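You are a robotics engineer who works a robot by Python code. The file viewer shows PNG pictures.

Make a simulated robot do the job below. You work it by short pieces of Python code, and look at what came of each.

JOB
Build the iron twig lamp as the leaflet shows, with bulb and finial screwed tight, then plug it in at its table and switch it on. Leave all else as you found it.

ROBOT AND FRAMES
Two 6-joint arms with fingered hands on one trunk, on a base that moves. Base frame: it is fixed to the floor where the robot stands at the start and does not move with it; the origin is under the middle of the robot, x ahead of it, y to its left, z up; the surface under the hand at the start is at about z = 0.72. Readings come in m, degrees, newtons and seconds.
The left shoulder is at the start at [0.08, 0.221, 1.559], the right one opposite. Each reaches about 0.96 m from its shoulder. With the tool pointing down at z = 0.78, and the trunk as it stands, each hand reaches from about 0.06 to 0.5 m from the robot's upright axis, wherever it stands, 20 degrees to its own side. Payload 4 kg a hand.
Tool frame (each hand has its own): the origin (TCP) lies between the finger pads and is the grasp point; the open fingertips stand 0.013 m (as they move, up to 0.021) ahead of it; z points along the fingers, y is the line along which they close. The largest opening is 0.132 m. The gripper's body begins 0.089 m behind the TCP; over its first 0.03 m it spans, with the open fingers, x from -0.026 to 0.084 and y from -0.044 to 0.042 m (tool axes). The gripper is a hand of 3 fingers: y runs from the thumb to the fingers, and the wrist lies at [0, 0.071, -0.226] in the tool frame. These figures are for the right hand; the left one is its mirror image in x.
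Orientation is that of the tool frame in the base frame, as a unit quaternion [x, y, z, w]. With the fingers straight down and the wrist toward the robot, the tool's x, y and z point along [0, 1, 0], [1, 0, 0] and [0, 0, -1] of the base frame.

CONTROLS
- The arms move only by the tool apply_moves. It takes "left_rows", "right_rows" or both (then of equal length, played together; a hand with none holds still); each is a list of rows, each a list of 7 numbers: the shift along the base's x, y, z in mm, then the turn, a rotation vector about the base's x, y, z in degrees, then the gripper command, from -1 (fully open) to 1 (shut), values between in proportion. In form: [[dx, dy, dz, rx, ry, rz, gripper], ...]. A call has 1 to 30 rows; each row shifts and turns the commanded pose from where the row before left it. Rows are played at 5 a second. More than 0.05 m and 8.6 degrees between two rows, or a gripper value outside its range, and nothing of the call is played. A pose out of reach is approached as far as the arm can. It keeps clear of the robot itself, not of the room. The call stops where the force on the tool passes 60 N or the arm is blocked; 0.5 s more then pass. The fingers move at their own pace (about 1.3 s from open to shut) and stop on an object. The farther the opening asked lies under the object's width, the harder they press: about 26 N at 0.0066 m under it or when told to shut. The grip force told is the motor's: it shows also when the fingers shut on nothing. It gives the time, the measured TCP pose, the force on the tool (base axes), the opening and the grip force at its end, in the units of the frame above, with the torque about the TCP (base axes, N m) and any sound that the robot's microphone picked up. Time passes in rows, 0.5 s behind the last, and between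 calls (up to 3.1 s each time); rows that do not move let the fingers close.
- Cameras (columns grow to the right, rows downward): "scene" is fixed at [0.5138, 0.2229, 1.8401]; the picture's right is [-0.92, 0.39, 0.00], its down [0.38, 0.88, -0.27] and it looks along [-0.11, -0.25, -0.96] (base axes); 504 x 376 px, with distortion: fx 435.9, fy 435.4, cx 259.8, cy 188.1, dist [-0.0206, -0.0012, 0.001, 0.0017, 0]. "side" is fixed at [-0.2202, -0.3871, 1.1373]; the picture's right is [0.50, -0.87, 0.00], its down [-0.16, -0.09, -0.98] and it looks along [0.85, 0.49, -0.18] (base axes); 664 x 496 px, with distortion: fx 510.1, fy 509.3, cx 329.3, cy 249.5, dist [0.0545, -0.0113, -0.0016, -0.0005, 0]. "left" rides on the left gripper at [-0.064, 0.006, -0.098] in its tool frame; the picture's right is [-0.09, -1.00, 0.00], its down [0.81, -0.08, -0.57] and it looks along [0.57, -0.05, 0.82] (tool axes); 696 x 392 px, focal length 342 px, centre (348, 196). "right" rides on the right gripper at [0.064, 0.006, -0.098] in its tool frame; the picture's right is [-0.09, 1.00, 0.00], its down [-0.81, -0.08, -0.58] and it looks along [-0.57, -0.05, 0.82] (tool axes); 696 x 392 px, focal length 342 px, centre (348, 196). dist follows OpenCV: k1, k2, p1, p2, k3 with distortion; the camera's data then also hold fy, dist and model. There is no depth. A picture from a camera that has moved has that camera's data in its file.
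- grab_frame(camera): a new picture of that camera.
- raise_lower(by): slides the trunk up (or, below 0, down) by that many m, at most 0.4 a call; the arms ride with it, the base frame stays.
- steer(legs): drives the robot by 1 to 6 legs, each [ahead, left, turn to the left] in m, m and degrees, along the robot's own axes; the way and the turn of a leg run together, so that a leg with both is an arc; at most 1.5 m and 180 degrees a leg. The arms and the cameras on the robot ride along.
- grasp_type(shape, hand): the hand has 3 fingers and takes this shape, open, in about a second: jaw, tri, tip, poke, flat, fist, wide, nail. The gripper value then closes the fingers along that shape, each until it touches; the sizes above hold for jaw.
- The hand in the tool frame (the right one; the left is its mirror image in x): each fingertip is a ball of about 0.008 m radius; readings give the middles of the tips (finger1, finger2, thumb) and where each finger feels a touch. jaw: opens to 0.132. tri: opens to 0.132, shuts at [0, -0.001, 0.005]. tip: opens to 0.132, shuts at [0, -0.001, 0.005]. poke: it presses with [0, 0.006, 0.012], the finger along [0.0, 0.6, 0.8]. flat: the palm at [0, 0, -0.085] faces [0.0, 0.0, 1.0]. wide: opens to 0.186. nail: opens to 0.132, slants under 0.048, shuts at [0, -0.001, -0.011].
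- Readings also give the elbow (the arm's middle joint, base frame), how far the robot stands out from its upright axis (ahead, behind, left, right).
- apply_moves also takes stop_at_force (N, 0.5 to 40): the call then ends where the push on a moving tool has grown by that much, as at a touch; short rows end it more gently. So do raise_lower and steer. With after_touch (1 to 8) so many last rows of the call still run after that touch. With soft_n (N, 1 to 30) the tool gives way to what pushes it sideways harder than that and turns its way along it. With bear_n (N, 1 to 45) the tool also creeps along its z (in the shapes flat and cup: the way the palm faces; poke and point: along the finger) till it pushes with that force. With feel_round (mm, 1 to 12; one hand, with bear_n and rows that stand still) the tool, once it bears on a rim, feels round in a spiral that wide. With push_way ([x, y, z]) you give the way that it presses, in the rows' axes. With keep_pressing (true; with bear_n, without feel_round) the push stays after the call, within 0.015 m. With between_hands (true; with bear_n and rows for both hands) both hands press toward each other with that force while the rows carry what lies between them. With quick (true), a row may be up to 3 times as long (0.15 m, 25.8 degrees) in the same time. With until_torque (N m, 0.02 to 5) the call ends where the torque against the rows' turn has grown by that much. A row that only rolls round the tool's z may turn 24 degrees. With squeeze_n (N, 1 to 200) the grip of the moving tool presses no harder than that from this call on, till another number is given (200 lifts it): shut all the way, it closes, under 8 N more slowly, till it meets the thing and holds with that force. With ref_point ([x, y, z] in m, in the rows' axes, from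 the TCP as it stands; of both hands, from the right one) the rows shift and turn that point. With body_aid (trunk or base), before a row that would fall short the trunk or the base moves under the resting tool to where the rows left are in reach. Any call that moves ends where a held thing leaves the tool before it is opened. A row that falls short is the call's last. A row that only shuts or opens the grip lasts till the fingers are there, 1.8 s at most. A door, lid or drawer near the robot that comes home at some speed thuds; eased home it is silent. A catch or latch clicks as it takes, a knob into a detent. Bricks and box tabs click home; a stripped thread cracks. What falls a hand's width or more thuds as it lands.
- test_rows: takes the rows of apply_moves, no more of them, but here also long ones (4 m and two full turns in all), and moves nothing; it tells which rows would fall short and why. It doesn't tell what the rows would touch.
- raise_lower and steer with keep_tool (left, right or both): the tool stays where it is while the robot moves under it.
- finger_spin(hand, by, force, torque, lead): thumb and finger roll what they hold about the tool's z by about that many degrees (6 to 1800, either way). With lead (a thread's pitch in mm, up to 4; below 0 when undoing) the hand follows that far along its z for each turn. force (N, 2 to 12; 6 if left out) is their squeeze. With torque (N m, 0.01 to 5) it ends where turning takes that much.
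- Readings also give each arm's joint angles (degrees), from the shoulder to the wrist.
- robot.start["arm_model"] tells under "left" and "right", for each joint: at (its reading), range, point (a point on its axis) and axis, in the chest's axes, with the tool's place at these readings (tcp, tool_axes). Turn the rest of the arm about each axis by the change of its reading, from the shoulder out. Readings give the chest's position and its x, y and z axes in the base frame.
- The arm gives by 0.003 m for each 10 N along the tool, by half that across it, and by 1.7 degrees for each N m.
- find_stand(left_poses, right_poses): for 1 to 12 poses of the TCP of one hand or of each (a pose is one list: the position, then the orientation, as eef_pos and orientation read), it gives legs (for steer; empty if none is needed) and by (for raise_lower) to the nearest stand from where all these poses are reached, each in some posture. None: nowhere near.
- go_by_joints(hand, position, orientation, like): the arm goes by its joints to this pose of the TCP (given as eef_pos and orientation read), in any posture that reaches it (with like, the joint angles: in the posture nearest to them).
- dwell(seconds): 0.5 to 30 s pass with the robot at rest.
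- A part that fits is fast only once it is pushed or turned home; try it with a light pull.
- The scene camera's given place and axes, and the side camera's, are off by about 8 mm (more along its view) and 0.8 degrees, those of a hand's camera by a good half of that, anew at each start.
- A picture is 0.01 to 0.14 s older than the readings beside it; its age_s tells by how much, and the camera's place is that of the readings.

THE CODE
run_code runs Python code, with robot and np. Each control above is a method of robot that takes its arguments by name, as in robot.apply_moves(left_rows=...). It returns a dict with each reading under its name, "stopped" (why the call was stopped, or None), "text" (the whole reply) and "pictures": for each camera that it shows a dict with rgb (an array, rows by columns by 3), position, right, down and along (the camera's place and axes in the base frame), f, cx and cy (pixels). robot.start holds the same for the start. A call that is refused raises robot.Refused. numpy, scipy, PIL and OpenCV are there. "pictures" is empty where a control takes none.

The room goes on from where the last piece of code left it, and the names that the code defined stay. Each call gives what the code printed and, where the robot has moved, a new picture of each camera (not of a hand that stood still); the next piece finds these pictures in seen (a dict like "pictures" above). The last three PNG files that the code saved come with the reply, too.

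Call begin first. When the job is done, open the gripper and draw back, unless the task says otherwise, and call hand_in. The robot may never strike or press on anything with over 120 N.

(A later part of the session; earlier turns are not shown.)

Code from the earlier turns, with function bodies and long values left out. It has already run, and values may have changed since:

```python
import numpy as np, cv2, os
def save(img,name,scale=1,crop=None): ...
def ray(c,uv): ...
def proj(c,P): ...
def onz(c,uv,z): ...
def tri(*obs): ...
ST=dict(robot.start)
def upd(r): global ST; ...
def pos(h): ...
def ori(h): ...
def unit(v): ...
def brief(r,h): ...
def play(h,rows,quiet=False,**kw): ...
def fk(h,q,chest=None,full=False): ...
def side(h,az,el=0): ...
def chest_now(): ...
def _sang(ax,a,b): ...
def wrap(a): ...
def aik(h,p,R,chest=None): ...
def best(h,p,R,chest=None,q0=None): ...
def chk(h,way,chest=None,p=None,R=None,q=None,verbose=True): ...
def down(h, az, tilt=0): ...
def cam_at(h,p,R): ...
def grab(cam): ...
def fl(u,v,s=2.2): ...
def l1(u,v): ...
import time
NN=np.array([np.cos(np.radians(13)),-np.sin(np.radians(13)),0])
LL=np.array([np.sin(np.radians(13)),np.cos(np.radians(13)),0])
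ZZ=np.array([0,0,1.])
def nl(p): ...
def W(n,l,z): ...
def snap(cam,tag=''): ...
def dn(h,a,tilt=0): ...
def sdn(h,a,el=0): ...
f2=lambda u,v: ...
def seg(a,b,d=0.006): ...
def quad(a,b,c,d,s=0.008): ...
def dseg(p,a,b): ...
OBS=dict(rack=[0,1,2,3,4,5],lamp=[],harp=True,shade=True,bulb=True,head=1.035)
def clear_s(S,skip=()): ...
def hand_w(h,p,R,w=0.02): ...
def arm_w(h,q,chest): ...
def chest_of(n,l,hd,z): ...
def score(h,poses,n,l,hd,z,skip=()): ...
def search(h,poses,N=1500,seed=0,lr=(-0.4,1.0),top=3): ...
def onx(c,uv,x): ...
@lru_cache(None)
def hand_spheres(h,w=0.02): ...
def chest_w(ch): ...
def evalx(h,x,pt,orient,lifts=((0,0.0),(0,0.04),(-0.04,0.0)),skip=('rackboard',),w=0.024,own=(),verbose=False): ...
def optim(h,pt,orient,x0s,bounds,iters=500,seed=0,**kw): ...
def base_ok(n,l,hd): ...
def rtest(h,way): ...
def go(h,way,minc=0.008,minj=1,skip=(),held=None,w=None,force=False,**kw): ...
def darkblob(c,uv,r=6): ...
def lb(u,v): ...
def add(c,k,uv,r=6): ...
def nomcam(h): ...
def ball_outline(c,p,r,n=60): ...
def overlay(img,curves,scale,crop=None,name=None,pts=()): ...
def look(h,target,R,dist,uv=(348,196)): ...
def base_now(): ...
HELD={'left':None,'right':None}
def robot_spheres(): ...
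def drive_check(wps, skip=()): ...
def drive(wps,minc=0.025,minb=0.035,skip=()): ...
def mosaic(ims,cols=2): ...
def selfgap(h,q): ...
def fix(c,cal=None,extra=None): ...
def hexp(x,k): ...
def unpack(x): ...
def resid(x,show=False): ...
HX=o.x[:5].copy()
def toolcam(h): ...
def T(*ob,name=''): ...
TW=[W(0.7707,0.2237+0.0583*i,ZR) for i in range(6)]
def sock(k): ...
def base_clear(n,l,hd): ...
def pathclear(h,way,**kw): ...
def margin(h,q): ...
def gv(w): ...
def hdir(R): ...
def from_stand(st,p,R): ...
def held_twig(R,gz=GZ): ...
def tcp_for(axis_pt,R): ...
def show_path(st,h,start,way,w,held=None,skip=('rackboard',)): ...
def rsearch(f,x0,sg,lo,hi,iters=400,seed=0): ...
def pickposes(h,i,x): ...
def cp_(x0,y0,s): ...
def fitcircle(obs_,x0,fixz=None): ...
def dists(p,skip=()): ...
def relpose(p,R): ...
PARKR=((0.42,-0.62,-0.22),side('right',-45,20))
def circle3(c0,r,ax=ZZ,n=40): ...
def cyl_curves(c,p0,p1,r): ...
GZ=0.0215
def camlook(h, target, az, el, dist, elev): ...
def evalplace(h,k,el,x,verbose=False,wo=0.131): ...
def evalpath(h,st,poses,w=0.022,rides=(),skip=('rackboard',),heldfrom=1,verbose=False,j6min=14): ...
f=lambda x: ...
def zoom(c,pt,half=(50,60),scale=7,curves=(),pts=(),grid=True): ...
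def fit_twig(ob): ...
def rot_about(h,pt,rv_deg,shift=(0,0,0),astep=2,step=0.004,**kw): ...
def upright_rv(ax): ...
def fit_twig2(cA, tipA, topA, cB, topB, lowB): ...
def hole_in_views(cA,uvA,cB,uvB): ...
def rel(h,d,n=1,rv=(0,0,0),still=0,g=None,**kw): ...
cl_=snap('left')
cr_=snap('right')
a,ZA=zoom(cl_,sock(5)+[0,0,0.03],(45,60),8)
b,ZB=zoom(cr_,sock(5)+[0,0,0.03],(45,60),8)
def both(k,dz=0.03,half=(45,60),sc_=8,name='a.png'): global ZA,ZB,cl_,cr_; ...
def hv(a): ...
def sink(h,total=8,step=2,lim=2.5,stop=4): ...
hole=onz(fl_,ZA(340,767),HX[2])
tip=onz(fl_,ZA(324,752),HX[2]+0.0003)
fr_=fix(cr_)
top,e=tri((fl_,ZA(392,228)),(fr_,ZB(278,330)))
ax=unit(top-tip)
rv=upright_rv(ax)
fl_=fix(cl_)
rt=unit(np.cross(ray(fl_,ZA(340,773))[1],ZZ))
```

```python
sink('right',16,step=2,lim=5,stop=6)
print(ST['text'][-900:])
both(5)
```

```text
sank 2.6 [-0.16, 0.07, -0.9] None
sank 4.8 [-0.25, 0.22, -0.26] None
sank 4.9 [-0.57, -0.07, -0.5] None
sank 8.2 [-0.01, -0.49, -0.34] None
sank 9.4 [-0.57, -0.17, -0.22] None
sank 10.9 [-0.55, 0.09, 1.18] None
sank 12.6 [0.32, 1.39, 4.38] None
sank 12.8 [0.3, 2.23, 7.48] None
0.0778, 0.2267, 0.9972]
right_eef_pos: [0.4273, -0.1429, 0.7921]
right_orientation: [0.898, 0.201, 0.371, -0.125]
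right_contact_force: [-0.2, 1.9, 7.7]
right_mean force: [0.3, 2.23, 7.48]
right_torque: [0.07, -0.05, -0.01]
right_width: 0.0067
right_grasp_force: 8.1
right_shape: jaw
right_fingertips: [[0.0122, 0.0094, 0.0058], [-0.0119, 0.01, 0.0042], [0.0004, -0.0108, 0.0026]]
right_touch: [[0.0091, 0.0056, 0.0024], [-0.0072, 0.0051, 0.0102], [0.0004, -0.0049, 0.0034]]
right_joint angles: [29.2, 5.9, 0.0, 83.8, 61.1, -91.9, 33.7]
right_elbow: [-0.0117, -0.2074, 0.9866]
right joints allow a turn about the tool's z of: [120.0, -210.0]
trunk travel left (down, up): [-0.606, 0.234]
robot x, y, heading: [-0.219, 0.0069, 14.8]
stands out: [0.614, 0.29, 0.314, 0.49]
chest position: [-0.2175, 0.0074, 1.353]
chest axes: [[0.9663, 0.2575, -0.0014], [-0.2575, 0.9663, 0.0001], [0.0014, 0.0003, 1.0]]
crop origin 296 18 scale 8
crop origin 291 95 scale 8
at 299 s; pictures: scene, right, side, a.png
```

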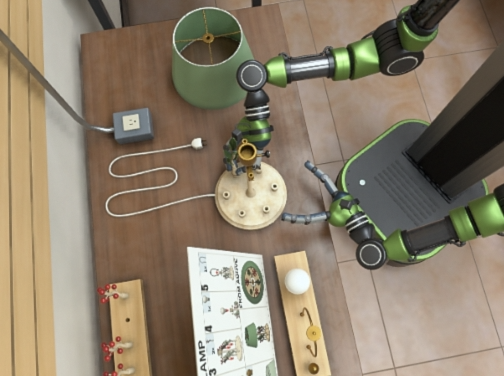

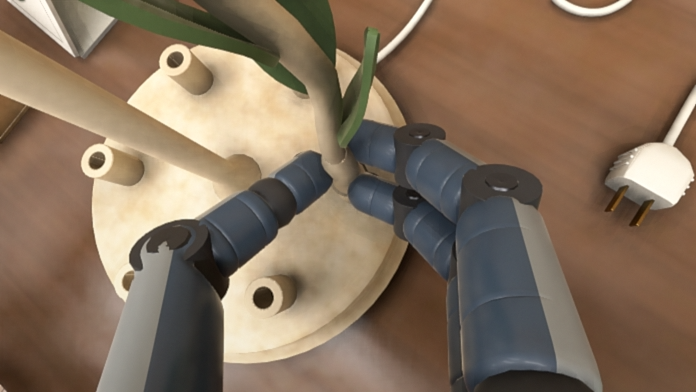

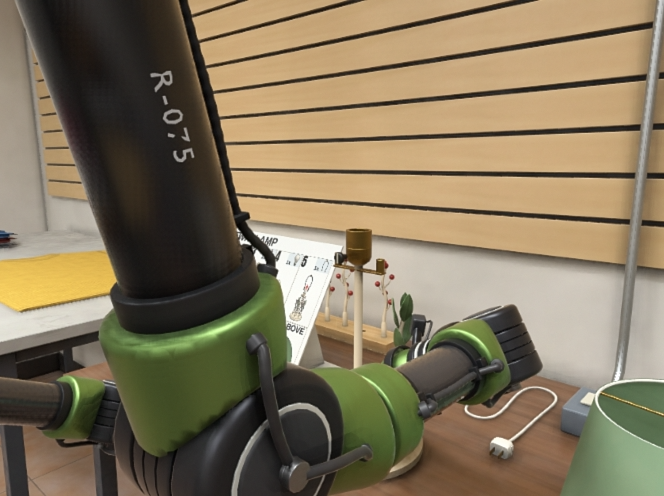

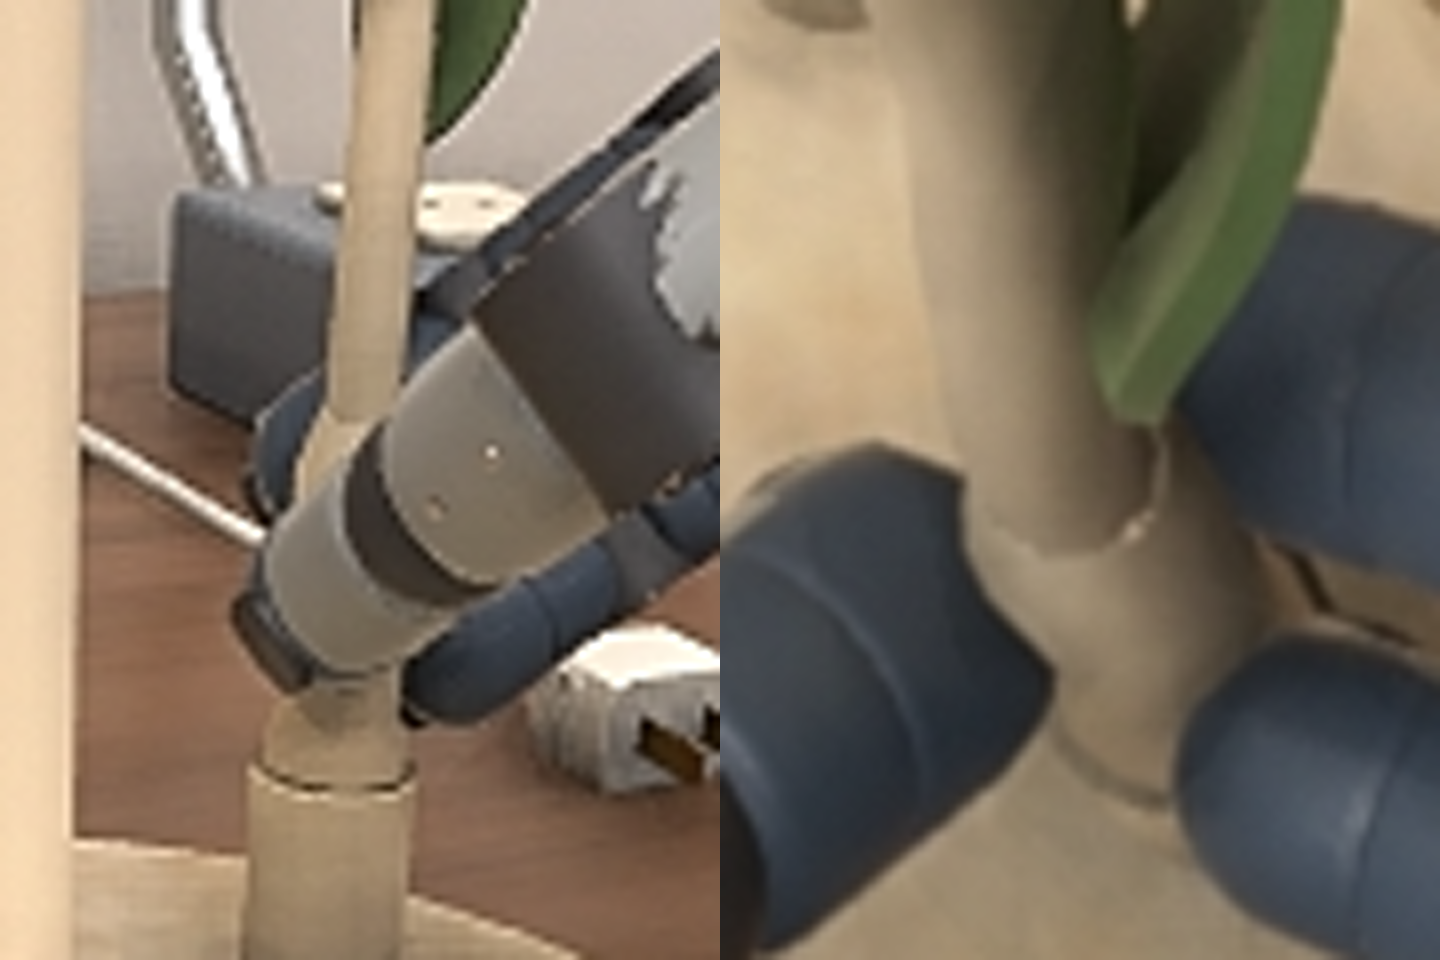

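```python
z0=pos('right')[2]
for i in range(5):
    r=rel('right',(0,0,1.2),1,still=3,quiet=True);F=r['right_mean force'];print('up %.1f'%((pos('right')[2]-z0)*1000),F,[k for k in r if 'sound' in k or 'hear' in k])
    if F[2]<-2.5: break
both(5)
```

```text
up 0.3 [-0.1, 2.49, 5.18] []
up 0.5 [-0.17, 1.31, 3.05] []
up 1.3 [0.54, 2.37, 1.4] []
up 1.6 [0.49, 1.14, -0.63] []
up 1.8 [0.58, 2.21, -2.56] []
crop origin 296 17 scale 8
crop origin 293 99 scale 8
at 303 s; pictures: scene, side, a.png
```

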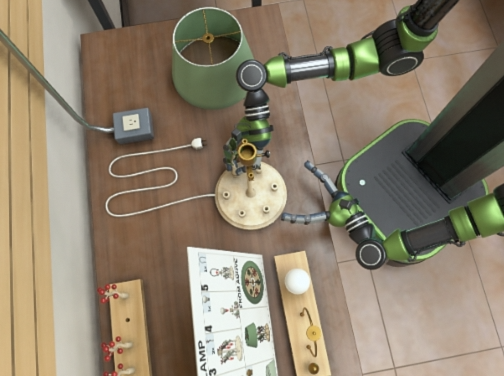

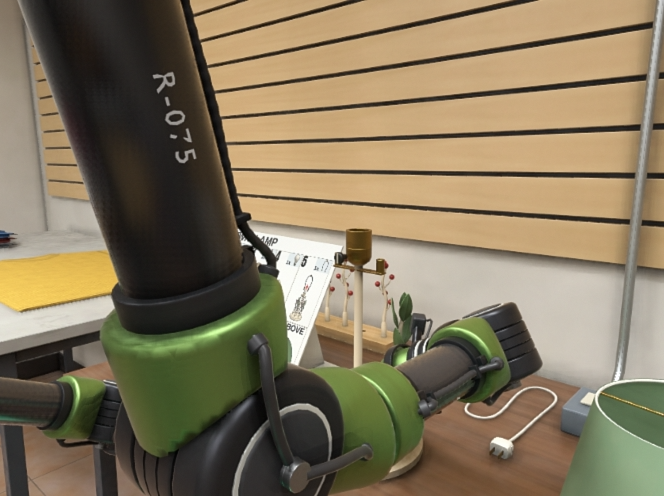

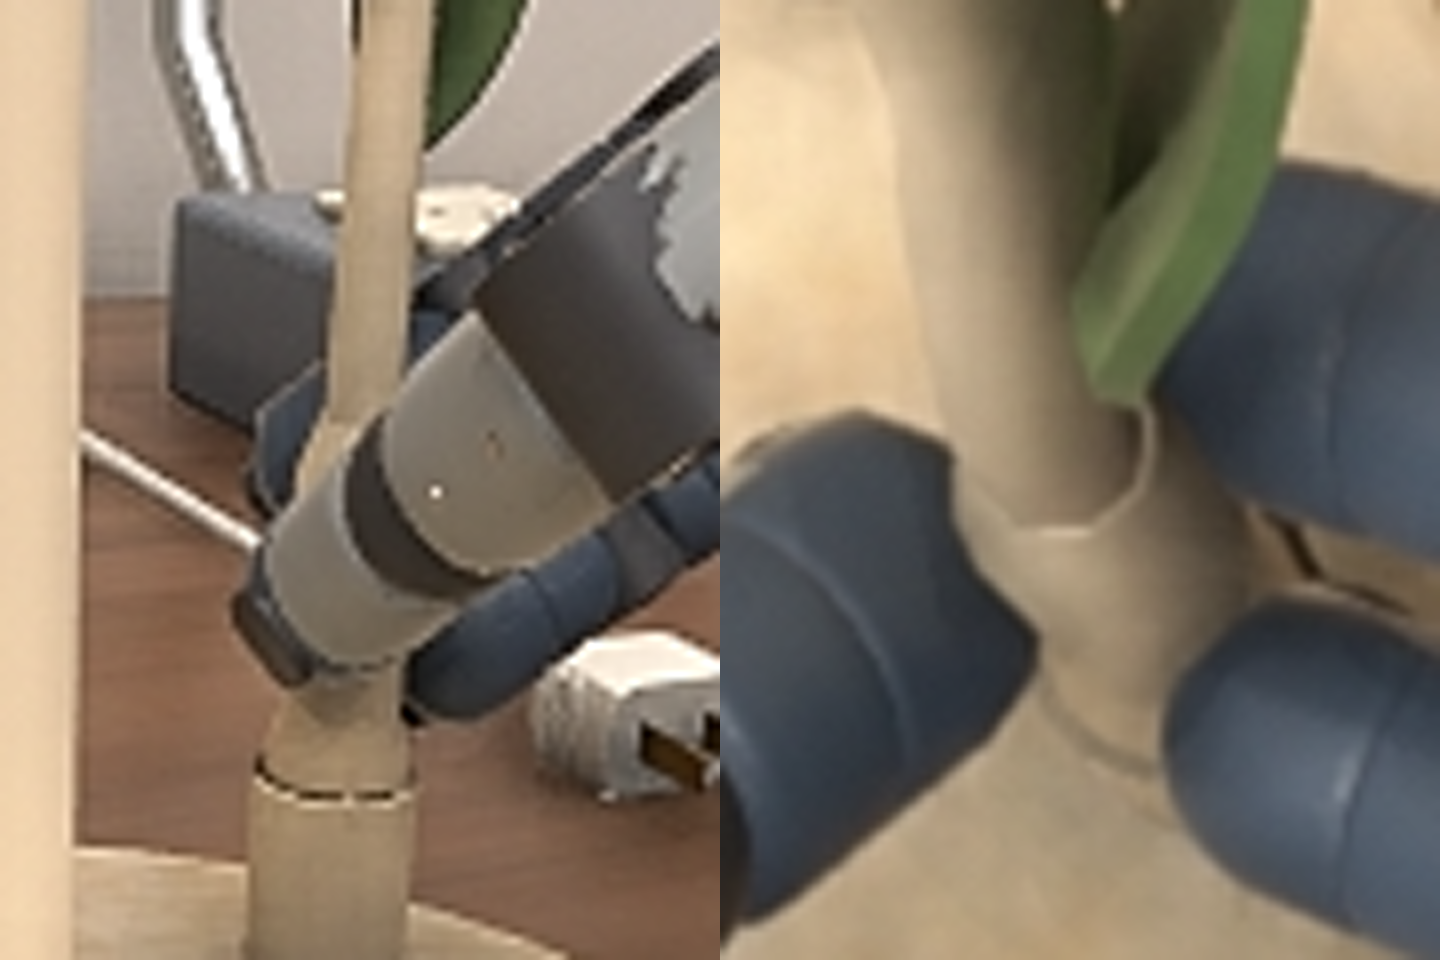

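```python
rel('right',(0,0,-1.5),1,quiet=True)
play('right',[[0,0,0,0,0,0,gv(0.03)]]*2,squeeze_n=16)
HELD['right']=None
h_=hdir(ori('right'));p=pos('right')
go('right',[(p-0.045*h_+[0,0,0.003],ori('right'))],skip=('lbase',),step=0.008,stop_at_force=5)
OBS['lamp']=[5]
go('right',[(W(0.36,-0.12,0.86),sdn('right',35,20))],skip=('lbase',),minc=0.0)
go('left',[(W(0.25,0.10,0.88),sdn('left',-25,5))])
c=snap('left');save(c['rgb'],'a.png',2)
```

```text
right pos [ 0.4276 -0.1434  0.7929] F [-0.2, -0.2, -0.5] T [0.0, -0.01, -0.02] w 0.0302 gf 0.1 q [29.2, 5.8, 0.0, 84.4, 61.0, -92.2, 34.3] stopped: None
  -> [ 0.417 -0.075  0.796] q [ 33.   1.   0.  90.  61. -96.  33.] jm 19 jump 2 | body 0.054 ('shade', 11) | fing 0.028 ('stem', 36) 
right pos [ 0.3897 -0.1671  0.797 ] F [0.2, -0.4, 0.7] T [-0.03, 0.01, 0.03] w 0.0302 gf 0.1 q [34.0, 1.0, 0.0, 90.4, 61.0, -96.9, 33.1] stopped: None
  -> [ 0.36 -0.12  0.86] q [ 47. -14.   0. 104.  75. -96.  11.] jm 13 jump 3 | body 0.046 ('ltw5', 3) | fing 0.038 ('ltw5', 0) 
right pos [ 0.3234 -0.1976  0.8589] F [0.0, 0.2, -0.4] T [-0.02, 0.0, -0.01] w 0.0302 gf 0.2 q [48.1, -14.4, 0.0, 103.5, 74.7, -96.8, 10.3] stopped: None
  -> [0.25 0.1  0.88] q [-15.  -6.   0.  90.  88. -77.  -3.] jm 21 jump 6 | body 0.063 ('table', 0) | fing 0.054 ('lbase', 0) 
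left pos [0.2655 0.0395 0.8811] F [0.1, 1.0, 1.0] T [-0.03, -0.01, 0.03] w 0.1313 gf 0.1 q [-15.8, -6.5, 0.0, 90.5, 87.1, -77.1, -2.1] stopped: None
at 310 s; pictures: scene, right, left, side, a.png
```

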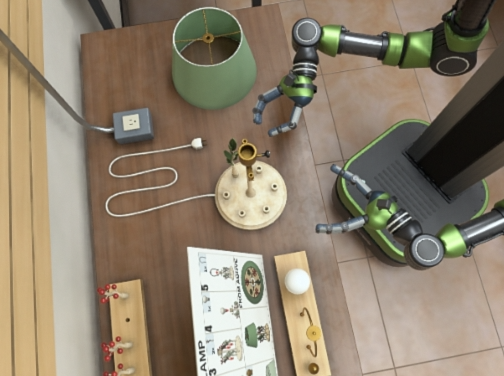

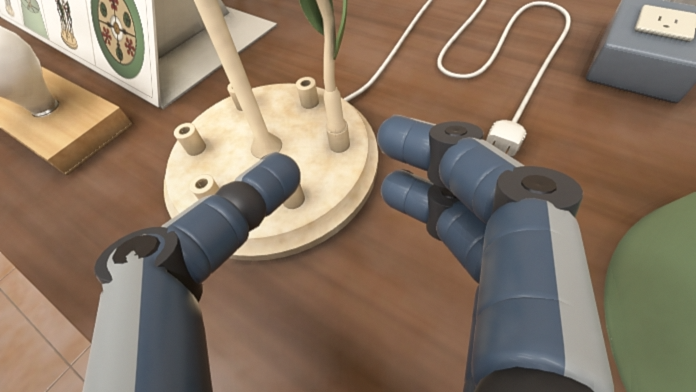

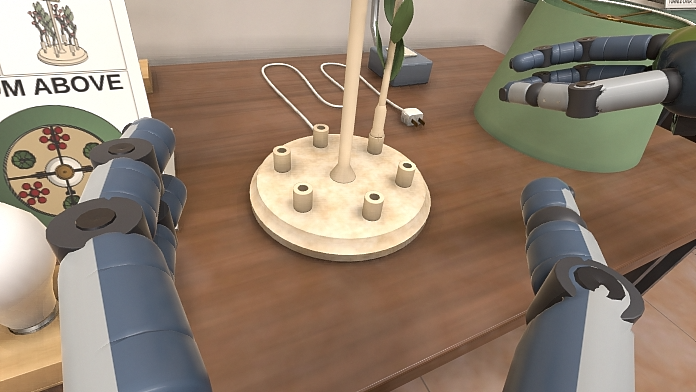

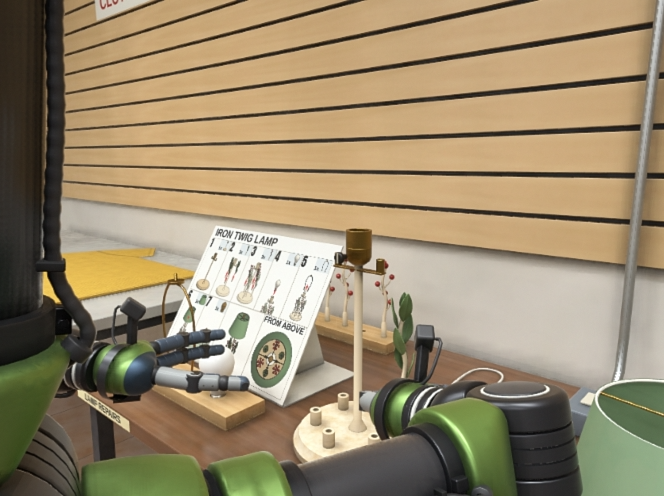

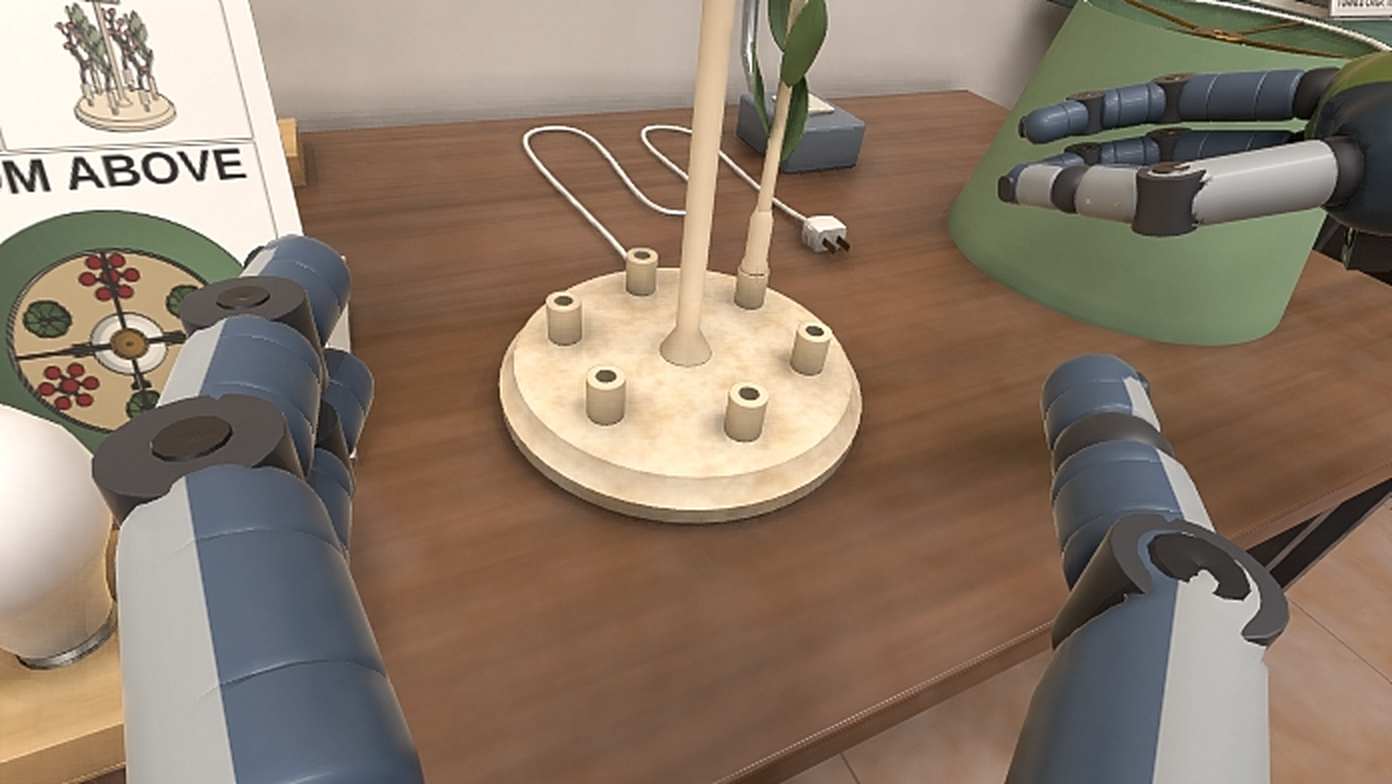

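```python
t=time.time()
sg=[.03,.04,6,.03,3,2,4,.008,.01];lo=[-.3,.3,-80,1.13,-80,15,-80,.66,.4];hi=[.22,.9,20,1.35,-10,32,-10,.76,.6]
rides=(.05,.1,.15,.2)
OBS['rack']=[0,2,3,4]
f=lambda x: evalpath('left',x[:4],pickposes('left',5,x),rides=rides)-0.0006*max(x[5]-20,0)
fx,XP5=rsearch(f,[-.18,.6,-48,1.19,-32,28,-40,.73,.51],sg,lo,hi,700);print(fx,np.round(XP5,3).tolist(),base_clear(*XP5[:3]))
evalpath('left',XP5[:4],pickposes('left',5,XP5),rides=rides,verbose=True)
OBS['rack']=[0,2,3]
f=lambda x: evalpath('left',x[:4],pickposes('left',4,x),rides=rides)-0.0006*max(x[5]-20,0)
fx,XP4=rsearch(f,[-.178,.614,-54,1.15,-52,28,-55,.74,.47],sg,lo,hi,700);print(fx,np.round(XP4,3).tolist(),base_clear(*XP4[:3]))
evalpath('left',XP4[:4],pickposes('left',4,XP4),rides=rides,verbose=True)
print(time.time()-t)
```

```text
0.033837368903273796 [-0.192, 0.601, -46.311, 1.197, -30.69, 32.0, -42.639, 0.76, 0.521] 0.04526600020449099
    [0.767 0.517 0.767] 0 q [ 44.  43.   0.  43.  66. -73.  25.] fing 0.027 tw4 body 0.034 ('grey', 11) held 1.000 ()
    [0.767 0.517 0.793] 0 q [ 44.  42.   0.  49.  65. -75.  30.] fing 0.020 tw4 body 0.041 ('leaflet', 35) held 0.013 ('tw4', 9)
    [0.754 0.525 0.793] 0 q [ 45.  38.   0.  55.  64. -77.  32.] fing 0.032 tw4 body 0.046 ('leaflet', 5) held 0.023 ('tw4', 9)
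    [0.757 0.523 0.794] 0 q [ 46.  43.   0.  47.  66. -82.  26.] fing 0.032 tw4 body 0.051 ('grey', 7) held 0.020 ('tw4', 9)
    [0.76  0.521 0.795] 0 q [ 47.  50.   0.  34.  66. -85.  18.] fing 0.031 tw4 body 0.049 ('grey', 7) held 0.017 ('tw4', 9)
    [0.76  0.521 0.795] 0.05 q [ 47.  50.   0.  34.  66. -85.  18.] fing 0.018 tw4 body 0.066 ('leaflet', 35) held 0.017 ('tw4', 9)
    [0.76  0.521 0.795] 0.1 q [ 47.  50.   0.  34.  66. -85.  18.] fing 0.018 tw4 body 0.050 ('leaflet', 6) held 0.027 ('tw4', 9)
    [0.76  0.521 0.795] 0.15 q [ 47.  50.   0.  34.  66. -85.  18.] fing 0.026 tw4 body 0.055 ('leaflet', 5) held 0.030 ('tw4', 0)
    [0.76  0.521 0.795] 0.2 q [ 47.  50.   0.  34.  66. -85.  18.] fing 0.046 wall body 0.084 ('leaflet', 5) held 0.042 ('tw4', 0)
0.028878405993640985 [-0.181, 0.62, -55.221, 1.13, -52.536, 30.307, -60.431, 0.76, 0.494] 0.04657973905082611
    [0.768 0.46  0.767] 0 q [ 53.  54.   0.  33.  67. -93.  16.] fing 0.035 tw3 body 0.028 ('grey', 11) held 1.000 ()
    [0.768 0.46  0.793] 0 q [ 53.  52.   0.  40.  67. -95.  21.] fing 0.031 tw3 body 0.028 ('leaflet', 32) held 0.013 ('tw3', 9)
    [0.758 0.473 0.793] 0 q [ 54.  49.   0.  45.  67. -97.  23.] fing 0.043 tw3 body 0.037 ('leaflet', 32) held 0.026 ('tw3', 9)
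    [0.759 0.483 0.794] 0 q [  55.   54.    0.   37.   67. -100.   17.] fing 0.052 tw3 body 0.049 ('leaflet', 32) held 0.037 ('tw3', 10)
    [0.76  0.494 0.795] 0 q [  56.   61.    0.   23.   65. -102.    9.] fing 0.059 wall body 0.046 ('grey', 7) held 0.047 ('tw3', 9)
    [0.76  0.494 0.795] 0.05 q [  56.   61.    0.   23.   65. -102.    9.] fing 0.052 tw3 body 0.058 ('wall', 11) held 0.047 ('tw3', 9)
    [0.76  0.494 0.795] 0.1 q [  56.   61.    0.   23.   65. -102.    9.] fing 0.052 tw3 body 0.058 ('wall', 11) held 0.054 ('tw3', 9)
    [0.76  0.494 0.795] 0.15 q [  56.   61.    0.   23.   65. -102.    9.] fing 0.044 wall body 0.058 ('wall', 11) held 0.054 ('wall', 9)
    [0.76  0.494 0.795] 0.2 q [  56.   61.    0.   23.   65. -102.    9.] fing 0.044 wall body 0.058 ('wall', 11) held 0.054 ('wall', 9)
50.12763237953186
at 310 s; pictures: none, as the robot has not moved
```

```python
OBS['rack']=[0,2,3,4,5]
XP5[5]=30
PP=pickposes('left',5,XP5)
pe=tcp_for(TW[5]+[0,0,GZ+0.008],PP[0][1])-0.05*hdir(PP[0][1])+0.012*LL;Re=sdn('left',-36,30)
go('left',[(W(0.22,0.25,0.97),sdn('left',0,15))])
go('right',[(W(0.33,-0.22,0.99),sdn('right',10,20))])
n0,l0,h0=base_now();drive([(n0,l0,h0,1.55-ST['chest position'][2])])
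go('right',[relpose((0.50,-0.40,-0.28),side('right',-20,20)),relpose(*PARKR)])
play('left',[[0,0,0,0,0,0,gv(0.028)]]*2,quiet=True)
n0,l0,h0=base_now()
pr,Rr=from_stand(XP5[:4],pe,Re);print(nl(pr))
go('left',[(pr,Rr)])
drive([(n0,l0,0,0),(-0.27,0.1,0,0),(-0.27,0.55,0,0),(-0.27,0.55,XP5[2],0)])
```

```text
-> [0.22 0.25 0.97] q [ -0. -14.   0. 118.  73. -73.  29.] jm 13 jump 3 | body 0.164 ('table', 0) | fing 0.096 ('harp', 0) 
left pos [0.2703 0.1959 0.9694] F [-1.1, -0.3, 0.1] T [0.0, -0.02, 0.0] w 0.1313 gf 0.0 q [0.1, -15.1, 0.0, 119.0, 73.2, -72.5, 28.2] stopped: None
  -> [ 0.33 -0.22  0.99] q [ 63. -24.   0. 133.  74. -91.  32.] jm 3 jump 3 | body 0.127 ('shade', 11) | fing 0.091 ('ltw5', 32) 
right pos [ 0.2736 -0.2923  0.9902] F [0.8, -0.2, -0.7] T [-0.01, 0.01, 0.0] w 0.0302 gf 0.1 q [63.6, -24.3, 0.0, 132.9, 74.4, -92.4, 31.9] stopped: None
  drive [-0.2149 -0.0425 27.8     0.1969] base 0.187 [('0.110', 'harp', 0), ('0.134', 'shade', 16), ('0.383', 'rear', 3)]
base [-0.215 -0.043 27.8  ] chest z 1.5497
  -> [ 0.415 -0.163  1.269] q [ 41. -11.   0. 137.  61. -78.  56.] jm 4 jump 4 | body 0.200 ('other', 23) | fing 0.235 ('head', 36) 
  -> [ 0.447 -0.395  1.329] q [ 64.   5.   0. 132.  58. -83.  67.] jm 10 jump 2 | body 0.279 ('other', 23) | fing 0.254 ('head', 36) 
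right pos [ 0.3476 -0.486   1.3318] F [0.4, -0.8, 0.2] T [0.02, -0.03, 0.01] w 0.0302 gf 0.0 q [65.2, 5.7, 0.0, 132.4, 59.3, -83.8, 66.8] stopped: None
[0.0808 0.826  1.1263]
  -> [0.081 0.826 1.126] q [ 49.  35.   0.  56.  67. -84.  25.] jm 13 jump 3 | body 0.318 ('other', 12) | fing 0.241 ('harp', 0) 
left pos [0.2652 0.7883 1.1261] F [-0.1, 0.2, 0.1] T [0.03, 0.01, -0.02] w 0.0287 gf 0.0 q [49.4, 34.2, 0.0, 58.5, 67.5, -84.8, 25.3] stopped: None
  drive [-0.2149 -0.0425  0.      0.    ] base 0.188 [('0.178', 'leaflet', 32), ('0.382', 'wall', 32), ('0.486', 'rear', 3)]
  drive [-0.27  0.1   0.    0.  ] base 0.170 [('0.184', 'leaflet', 32), ('0.458', 'rear', 73), ('0.446', 'rear', 3)]
  drive [-0.27  0.55  0.    0.  ] base 0.114 [('0.256', 'leaflet', 36), ('0.361', 'head', 36), ('0.446', 'rear', 3)]
  drive [ -0.27     0.55   -46.3106   0.    ] base 0.077 [('0.139', 'leaflet', 0), ('0.240', 'rear', 73), ('0.445', 'rear', 3)]
base [ -0.266   0.551 -46.7  ] chest z 1.5492
at 340 s; pictures: scene, right, left, side
```

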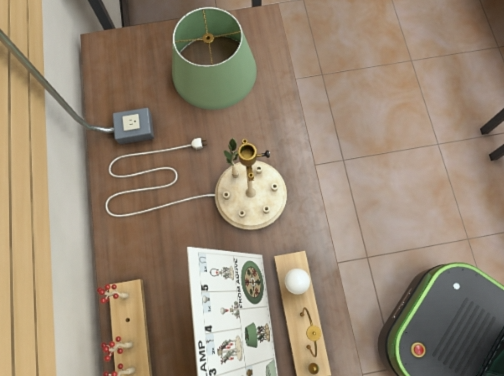

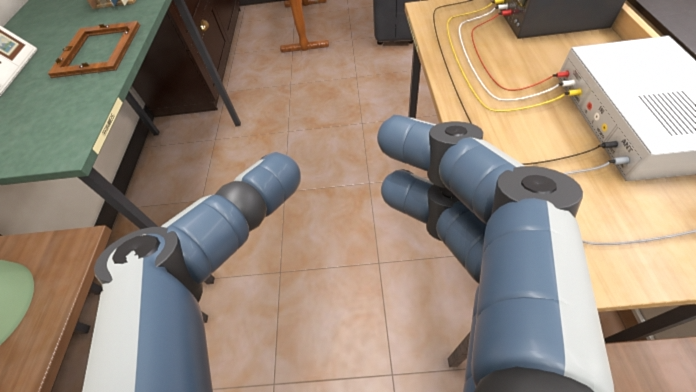

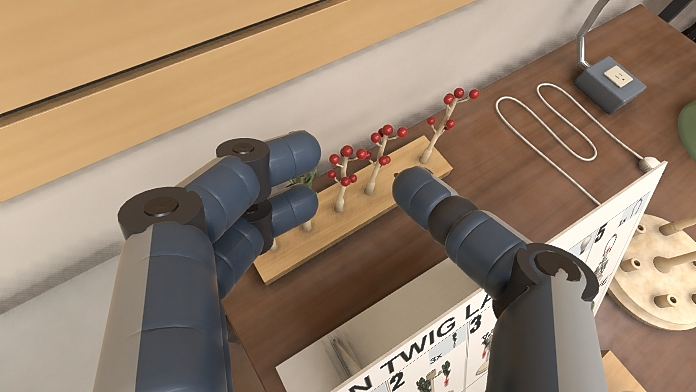

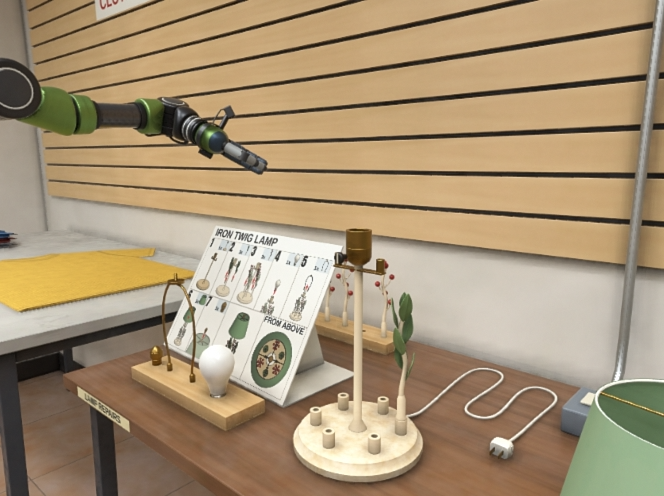

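```python
c=snap('right');cf=fix(c)
print('leg',nl(onz(cf,(452,362),0)),nl(onz(cf,(412,118),0)))
for z in (0.72,0.8): print(z,[np.round(nl(onz(cf,uv,z)),2) for uv in ((405,3),(440,112),(605,308),(695,303),(625,178))])
print('hand',nl(pos('right')))
n0,l0,h0=base_now()
drive([(XP5[0],XP5[1],h0,0)])
print('hand',nl(pos('right')),nl(pos('left')))
dz=ST['chest position'][2]-XP5[3]
go('left',[(pe+[0,0,dz],Re)])
n0,l0,h0=base_now();drive_check([(n0,l0,h0,-dz)])
```

```text
leg [-0.7048 -0.3052  0.    ] [-0.7689 -1.6112  0.    ]
0.72 [array([-0.68, -1.51,  0.72]), array([-0.69, -0.87,  0.72]), array([-0.88, -0.28,  0.72]), array([-1.04, -0.27,  0.72]), array([-1.06, -0.57,  0.72])]
0.8 [array([-0.65, -1.35,  0.8 ]), array([-0.66, -0.78,  0.8 ]), array([-0.83, -0.26,  0.8 ]), array([-0.98, -0.26,  0.8 ]), array([-0.99, -0.52,  0.8 ])]
hand [-0.4274 -0.1843  1.3314]
  drive [ -0.1922   0.6015 -46.7      0.    ] base 0.046 [('0.081', 'wall', 16), ('0.258', 'rear', 73), ('0.461', 'rear', 3)]
base [ -0.192   0.603 -46.5  ] chest z 1.549
hand [-0.3554 -0.1336  1.3324] [0.7226 0.5492 1.1279]
  -> [0.724 0.555 1.126] q [ 50.  35.   0.  57.  67. -85.  25.] jm 30 jump 2 | body 0.131 ('wall', 3) | fing 0.081 ('wall', 16) 
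left pos [0.8319 0.377  1.1245] F [0.0, -0.6, -0.5] T [0.01, 0.0, -0.02] w 0.0287 gf 0.0 q [49.6, 34.2, 0.0, 58.4, 67.0, -84.6, 25.3] stopped: None
  drive [ -0.1922   0.6027 -46.5     -0.3516] base 0.045 [('0.009', 'leaflet', 55), ('0.197', 'rear', 61), ('0.280', 'grey', 3)]
at 342 s; pictures: scene, right, left, side
```

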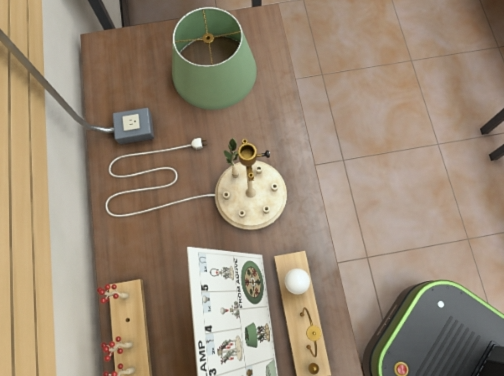

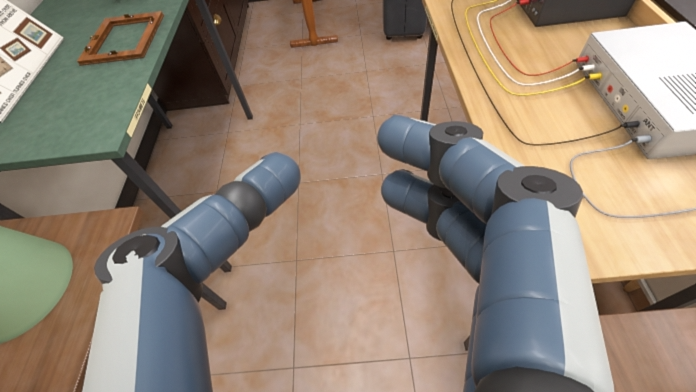

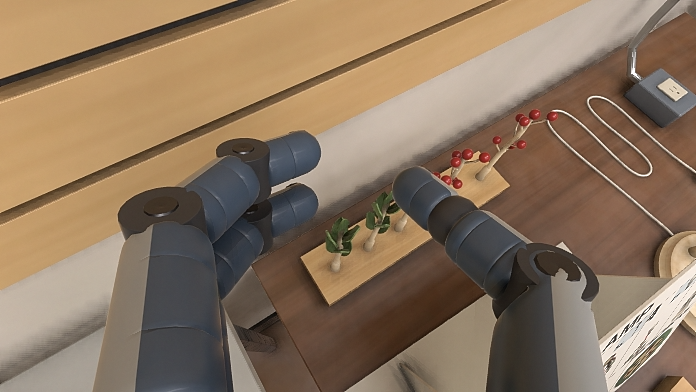

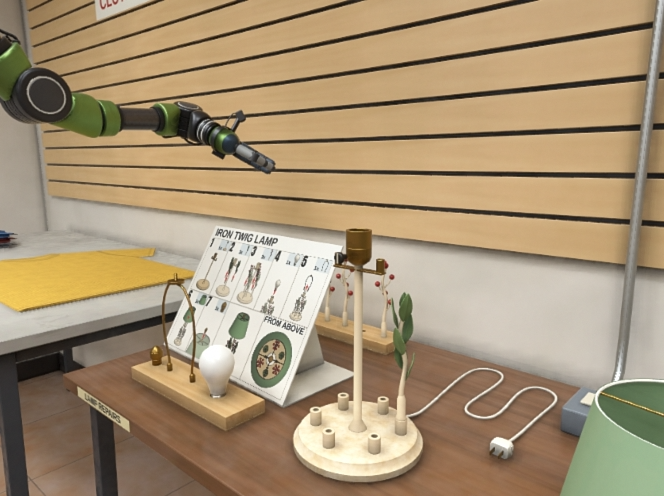

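```python
def ride_clear(h,p,R,ch,w,dzs=np.arange(0,0.3,0.02),held=None,skip=('rackboard','table','lbase')):
    s=[q for q in aik(h,p,R,ch) if q[5]<0]
    if not s: return -1,None
    q=s[0];Sh=hand_w(h,p,R,w);nf=len(Sh)-12;Sb=np.vstack([Sh[nf:],arm_w(h,q,ch)]);Sf=Sh[:nf]
    if held is not None: H=held.copy();H[:,:3]=H[:,:3]@R.T+p;Sf=np.vstack([Sf,H])
    cb=min(clear_s(Sb+[0,0,d,0]) for d in dzs);cf=min(clear_s(Sf+[0,0,d,0],skip) for d in dzs)
    return min(cb[0],cf[0]*1.5,(q[3]-14)*0.004,margin(h,q)*0.003),(cb,cf,np.round(q))
def best_entry(h,ch,x0,el,z,w=0.028,iters=120,held=None):
    f=lambda x: ride_clear(h,W(x[0],x[1],z),sdn(h,x[2],el),ch,w,np.arange(0,0.3,0.03),held)[0]-0.1*np.hypot(x[0]-x0[0],x[1]-x0[1])
    fx,x=rsearch(f,x0,[.01,.01,4],[.6,0,-100],[.8,.7,100],iters)
    p,R=W(x[0],x[1],z),sdn(h,x[2],el);print(np.round(x,3),ride_clear(h,p,R,ch,w,held=held));return p,R
ch=(chest_now()[0]-[0,0,dz],chest_now()[1])
pe,Re=best_entry('left',ch,[0.738,0.56,-40],30,0.782)
go('left',[(pe+[0,0,dz],Re)])
c,b=drive_check([(n0,l0,h0,-dz)])
if c>0.015:
    r=upd(robot.raise_lower(by=-0.1));r=upd(robot.raise_lower(by=float(-dz+0.1),stop_at_force=6));brief(r,'left');print(nl(pos('left')))
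```

```text
[  0.737   0.555 -36.933] (0.02035028359787436, ((0.02035028359787436, 'leaflet', 5), (0.014377124288402997, 'tw5', 32), array([ 50.,  38.,   0.,  53.,  67., -85.,  23.])))
  -> [0.737 0.555 1.134] q [ 50.  38.   0.  53.  67. -85.  23.] jm 30 jump 4 | body 0.118 ('wall', 3) | fing 0.068 ('wall', 16) 
left pos [0.8417 0.3747 1.134 ] F [0.6, -0.2, -0.3] T [-0.01, -0.02, -0.01] w 0.0287 gf 0.0 q [50.0, 37.4, 0.0, 54.6, 67.4, -86.1, 24.1] stopped: None
  drive [ -0.1922   0.6027 -46.5     -0.3516] base 0.045 [('0.015', 'tw5', 32), ('0.197', 'rear', 61), ('0.279', 'grey', 3)]
left pos [0.8418 0.3759 0.782 ] F [0.1, -0.6, 1.1] T [0.02, 0.01, -0.02] w 0.0287 gf 0.1 q [49.9, 37.5, 0.0, 54.4, 67.4, -85.9, 24.0] stopped: None
[0.7357 0.5556 0.782 ]
at 361 s; pictures: scene, right, left, side
```

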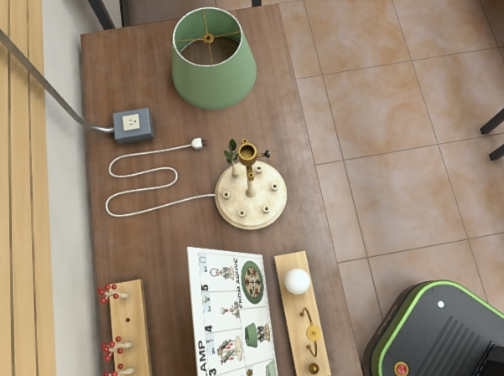

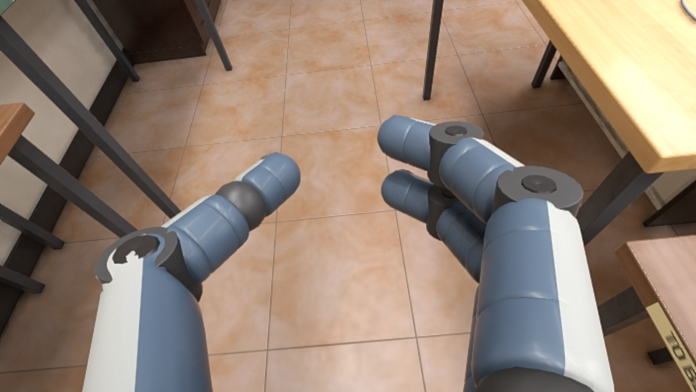

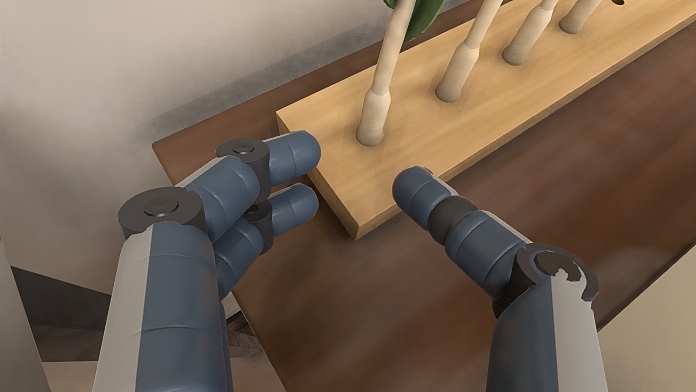

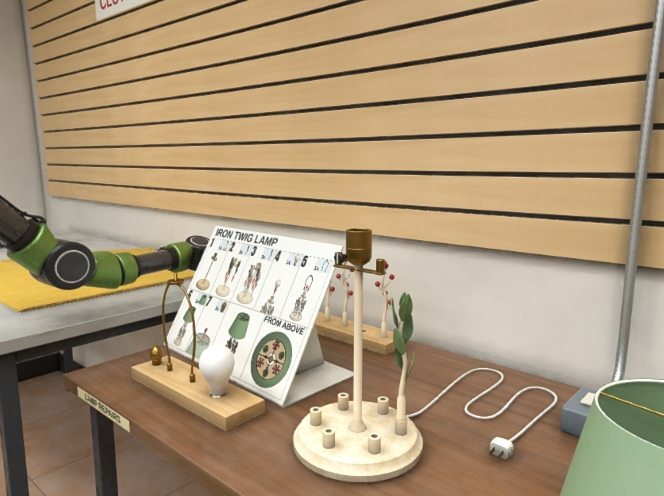

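```python
GZ=0.0205
for el in (24,26,28):
    Rg=sdn('left',-30,el);pg=tcp_for(TW[5]+[0,0,GZ],Rg)
    pathclear('left',[(pg-0.02*hdir(Rg)+[0,0,.004],Rg),(pg,Rg)],skip=('rackboard','tw5'))
Rg=sdn('left',-30,26);pg=tcp_for(TW[5]+[0,0,GZ],Rg);hd_=hdir(Rg)
go('left',[(pg-0.02*hd_+[0,0,.004],Rg)],skip=('rackboard',),minc=0.008,step=0.008,astep=2,stop_at_force=6)
c=snap('left')
overlay(c['rgb'],sum([cyl_curves(c,TW[i],TW[i]+[0,0,.03],0.0062) for i in (5,4,3)],[]),4,(240,0,600,260),'a.png');
```

```text
-> [0.75  0.527 0.769] q [ 46.  35.   0.  52.  72. -72.  19.] jm 34 jump 5 | body 0.008 ('grey', 11) | fing 0.028 ('table', 0) 
  -> [0.767 0.517 0.765] q [ 45.  40.   0.  43.  73. -70.  15.] jm 41 jump 5 | body 0.004 ('grey', 11) | fing 0.024 ('table', 0) 
  -> [0.75  0.527 0.77 ] q [ 46.  36.   0.  53.  70. -73.  22.] jm 36 jump 7 | body 0.015 ('grey', 8) | fing 0.028 ('table', 0) 
  -> [0.767 0.517 0.766] q [ 45.  40.   0.  44.  71. -71.  18.] jm 42 jump 5 | body 0.012 ('grey', 11) | fing 0.024 ('table', 0) 
  -> [0.75  0.527 0.77 ] q [ 46.  36.   0.  53.  68. -74.  24.] jm 35 jump 6 | body 0.021 ('grey', 8) | fing 0.028 ('table', 0) 
  -> [0.767 0.517 0.766] q [ 45.  41.   0.  44.  69. -71.  21.] jm 42 jump 5 | body 0.019 ('grey', 11) | fing 0.024 ('table', 0) 
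  -> [0.75  0.527 0.77 ] q [ 46.  36.   0.  53.  70. -73.  22.] jm 36 jump 7 | body 0.015 ('grey', 8) | fing 0.012 ('tw5', 16) 
left pos [0.8491 0.3442 0.7697] F [0.0, -0.2, -0.8] T [-0.01, 0.01, 0.0] w 0.0287 gf 0.0 q [46.0, 34.8, 0.0, 54.6, 69.7, -73.4, 22.7] stopped: None
at 363 s; pictures: scene, left, side, a.png
```

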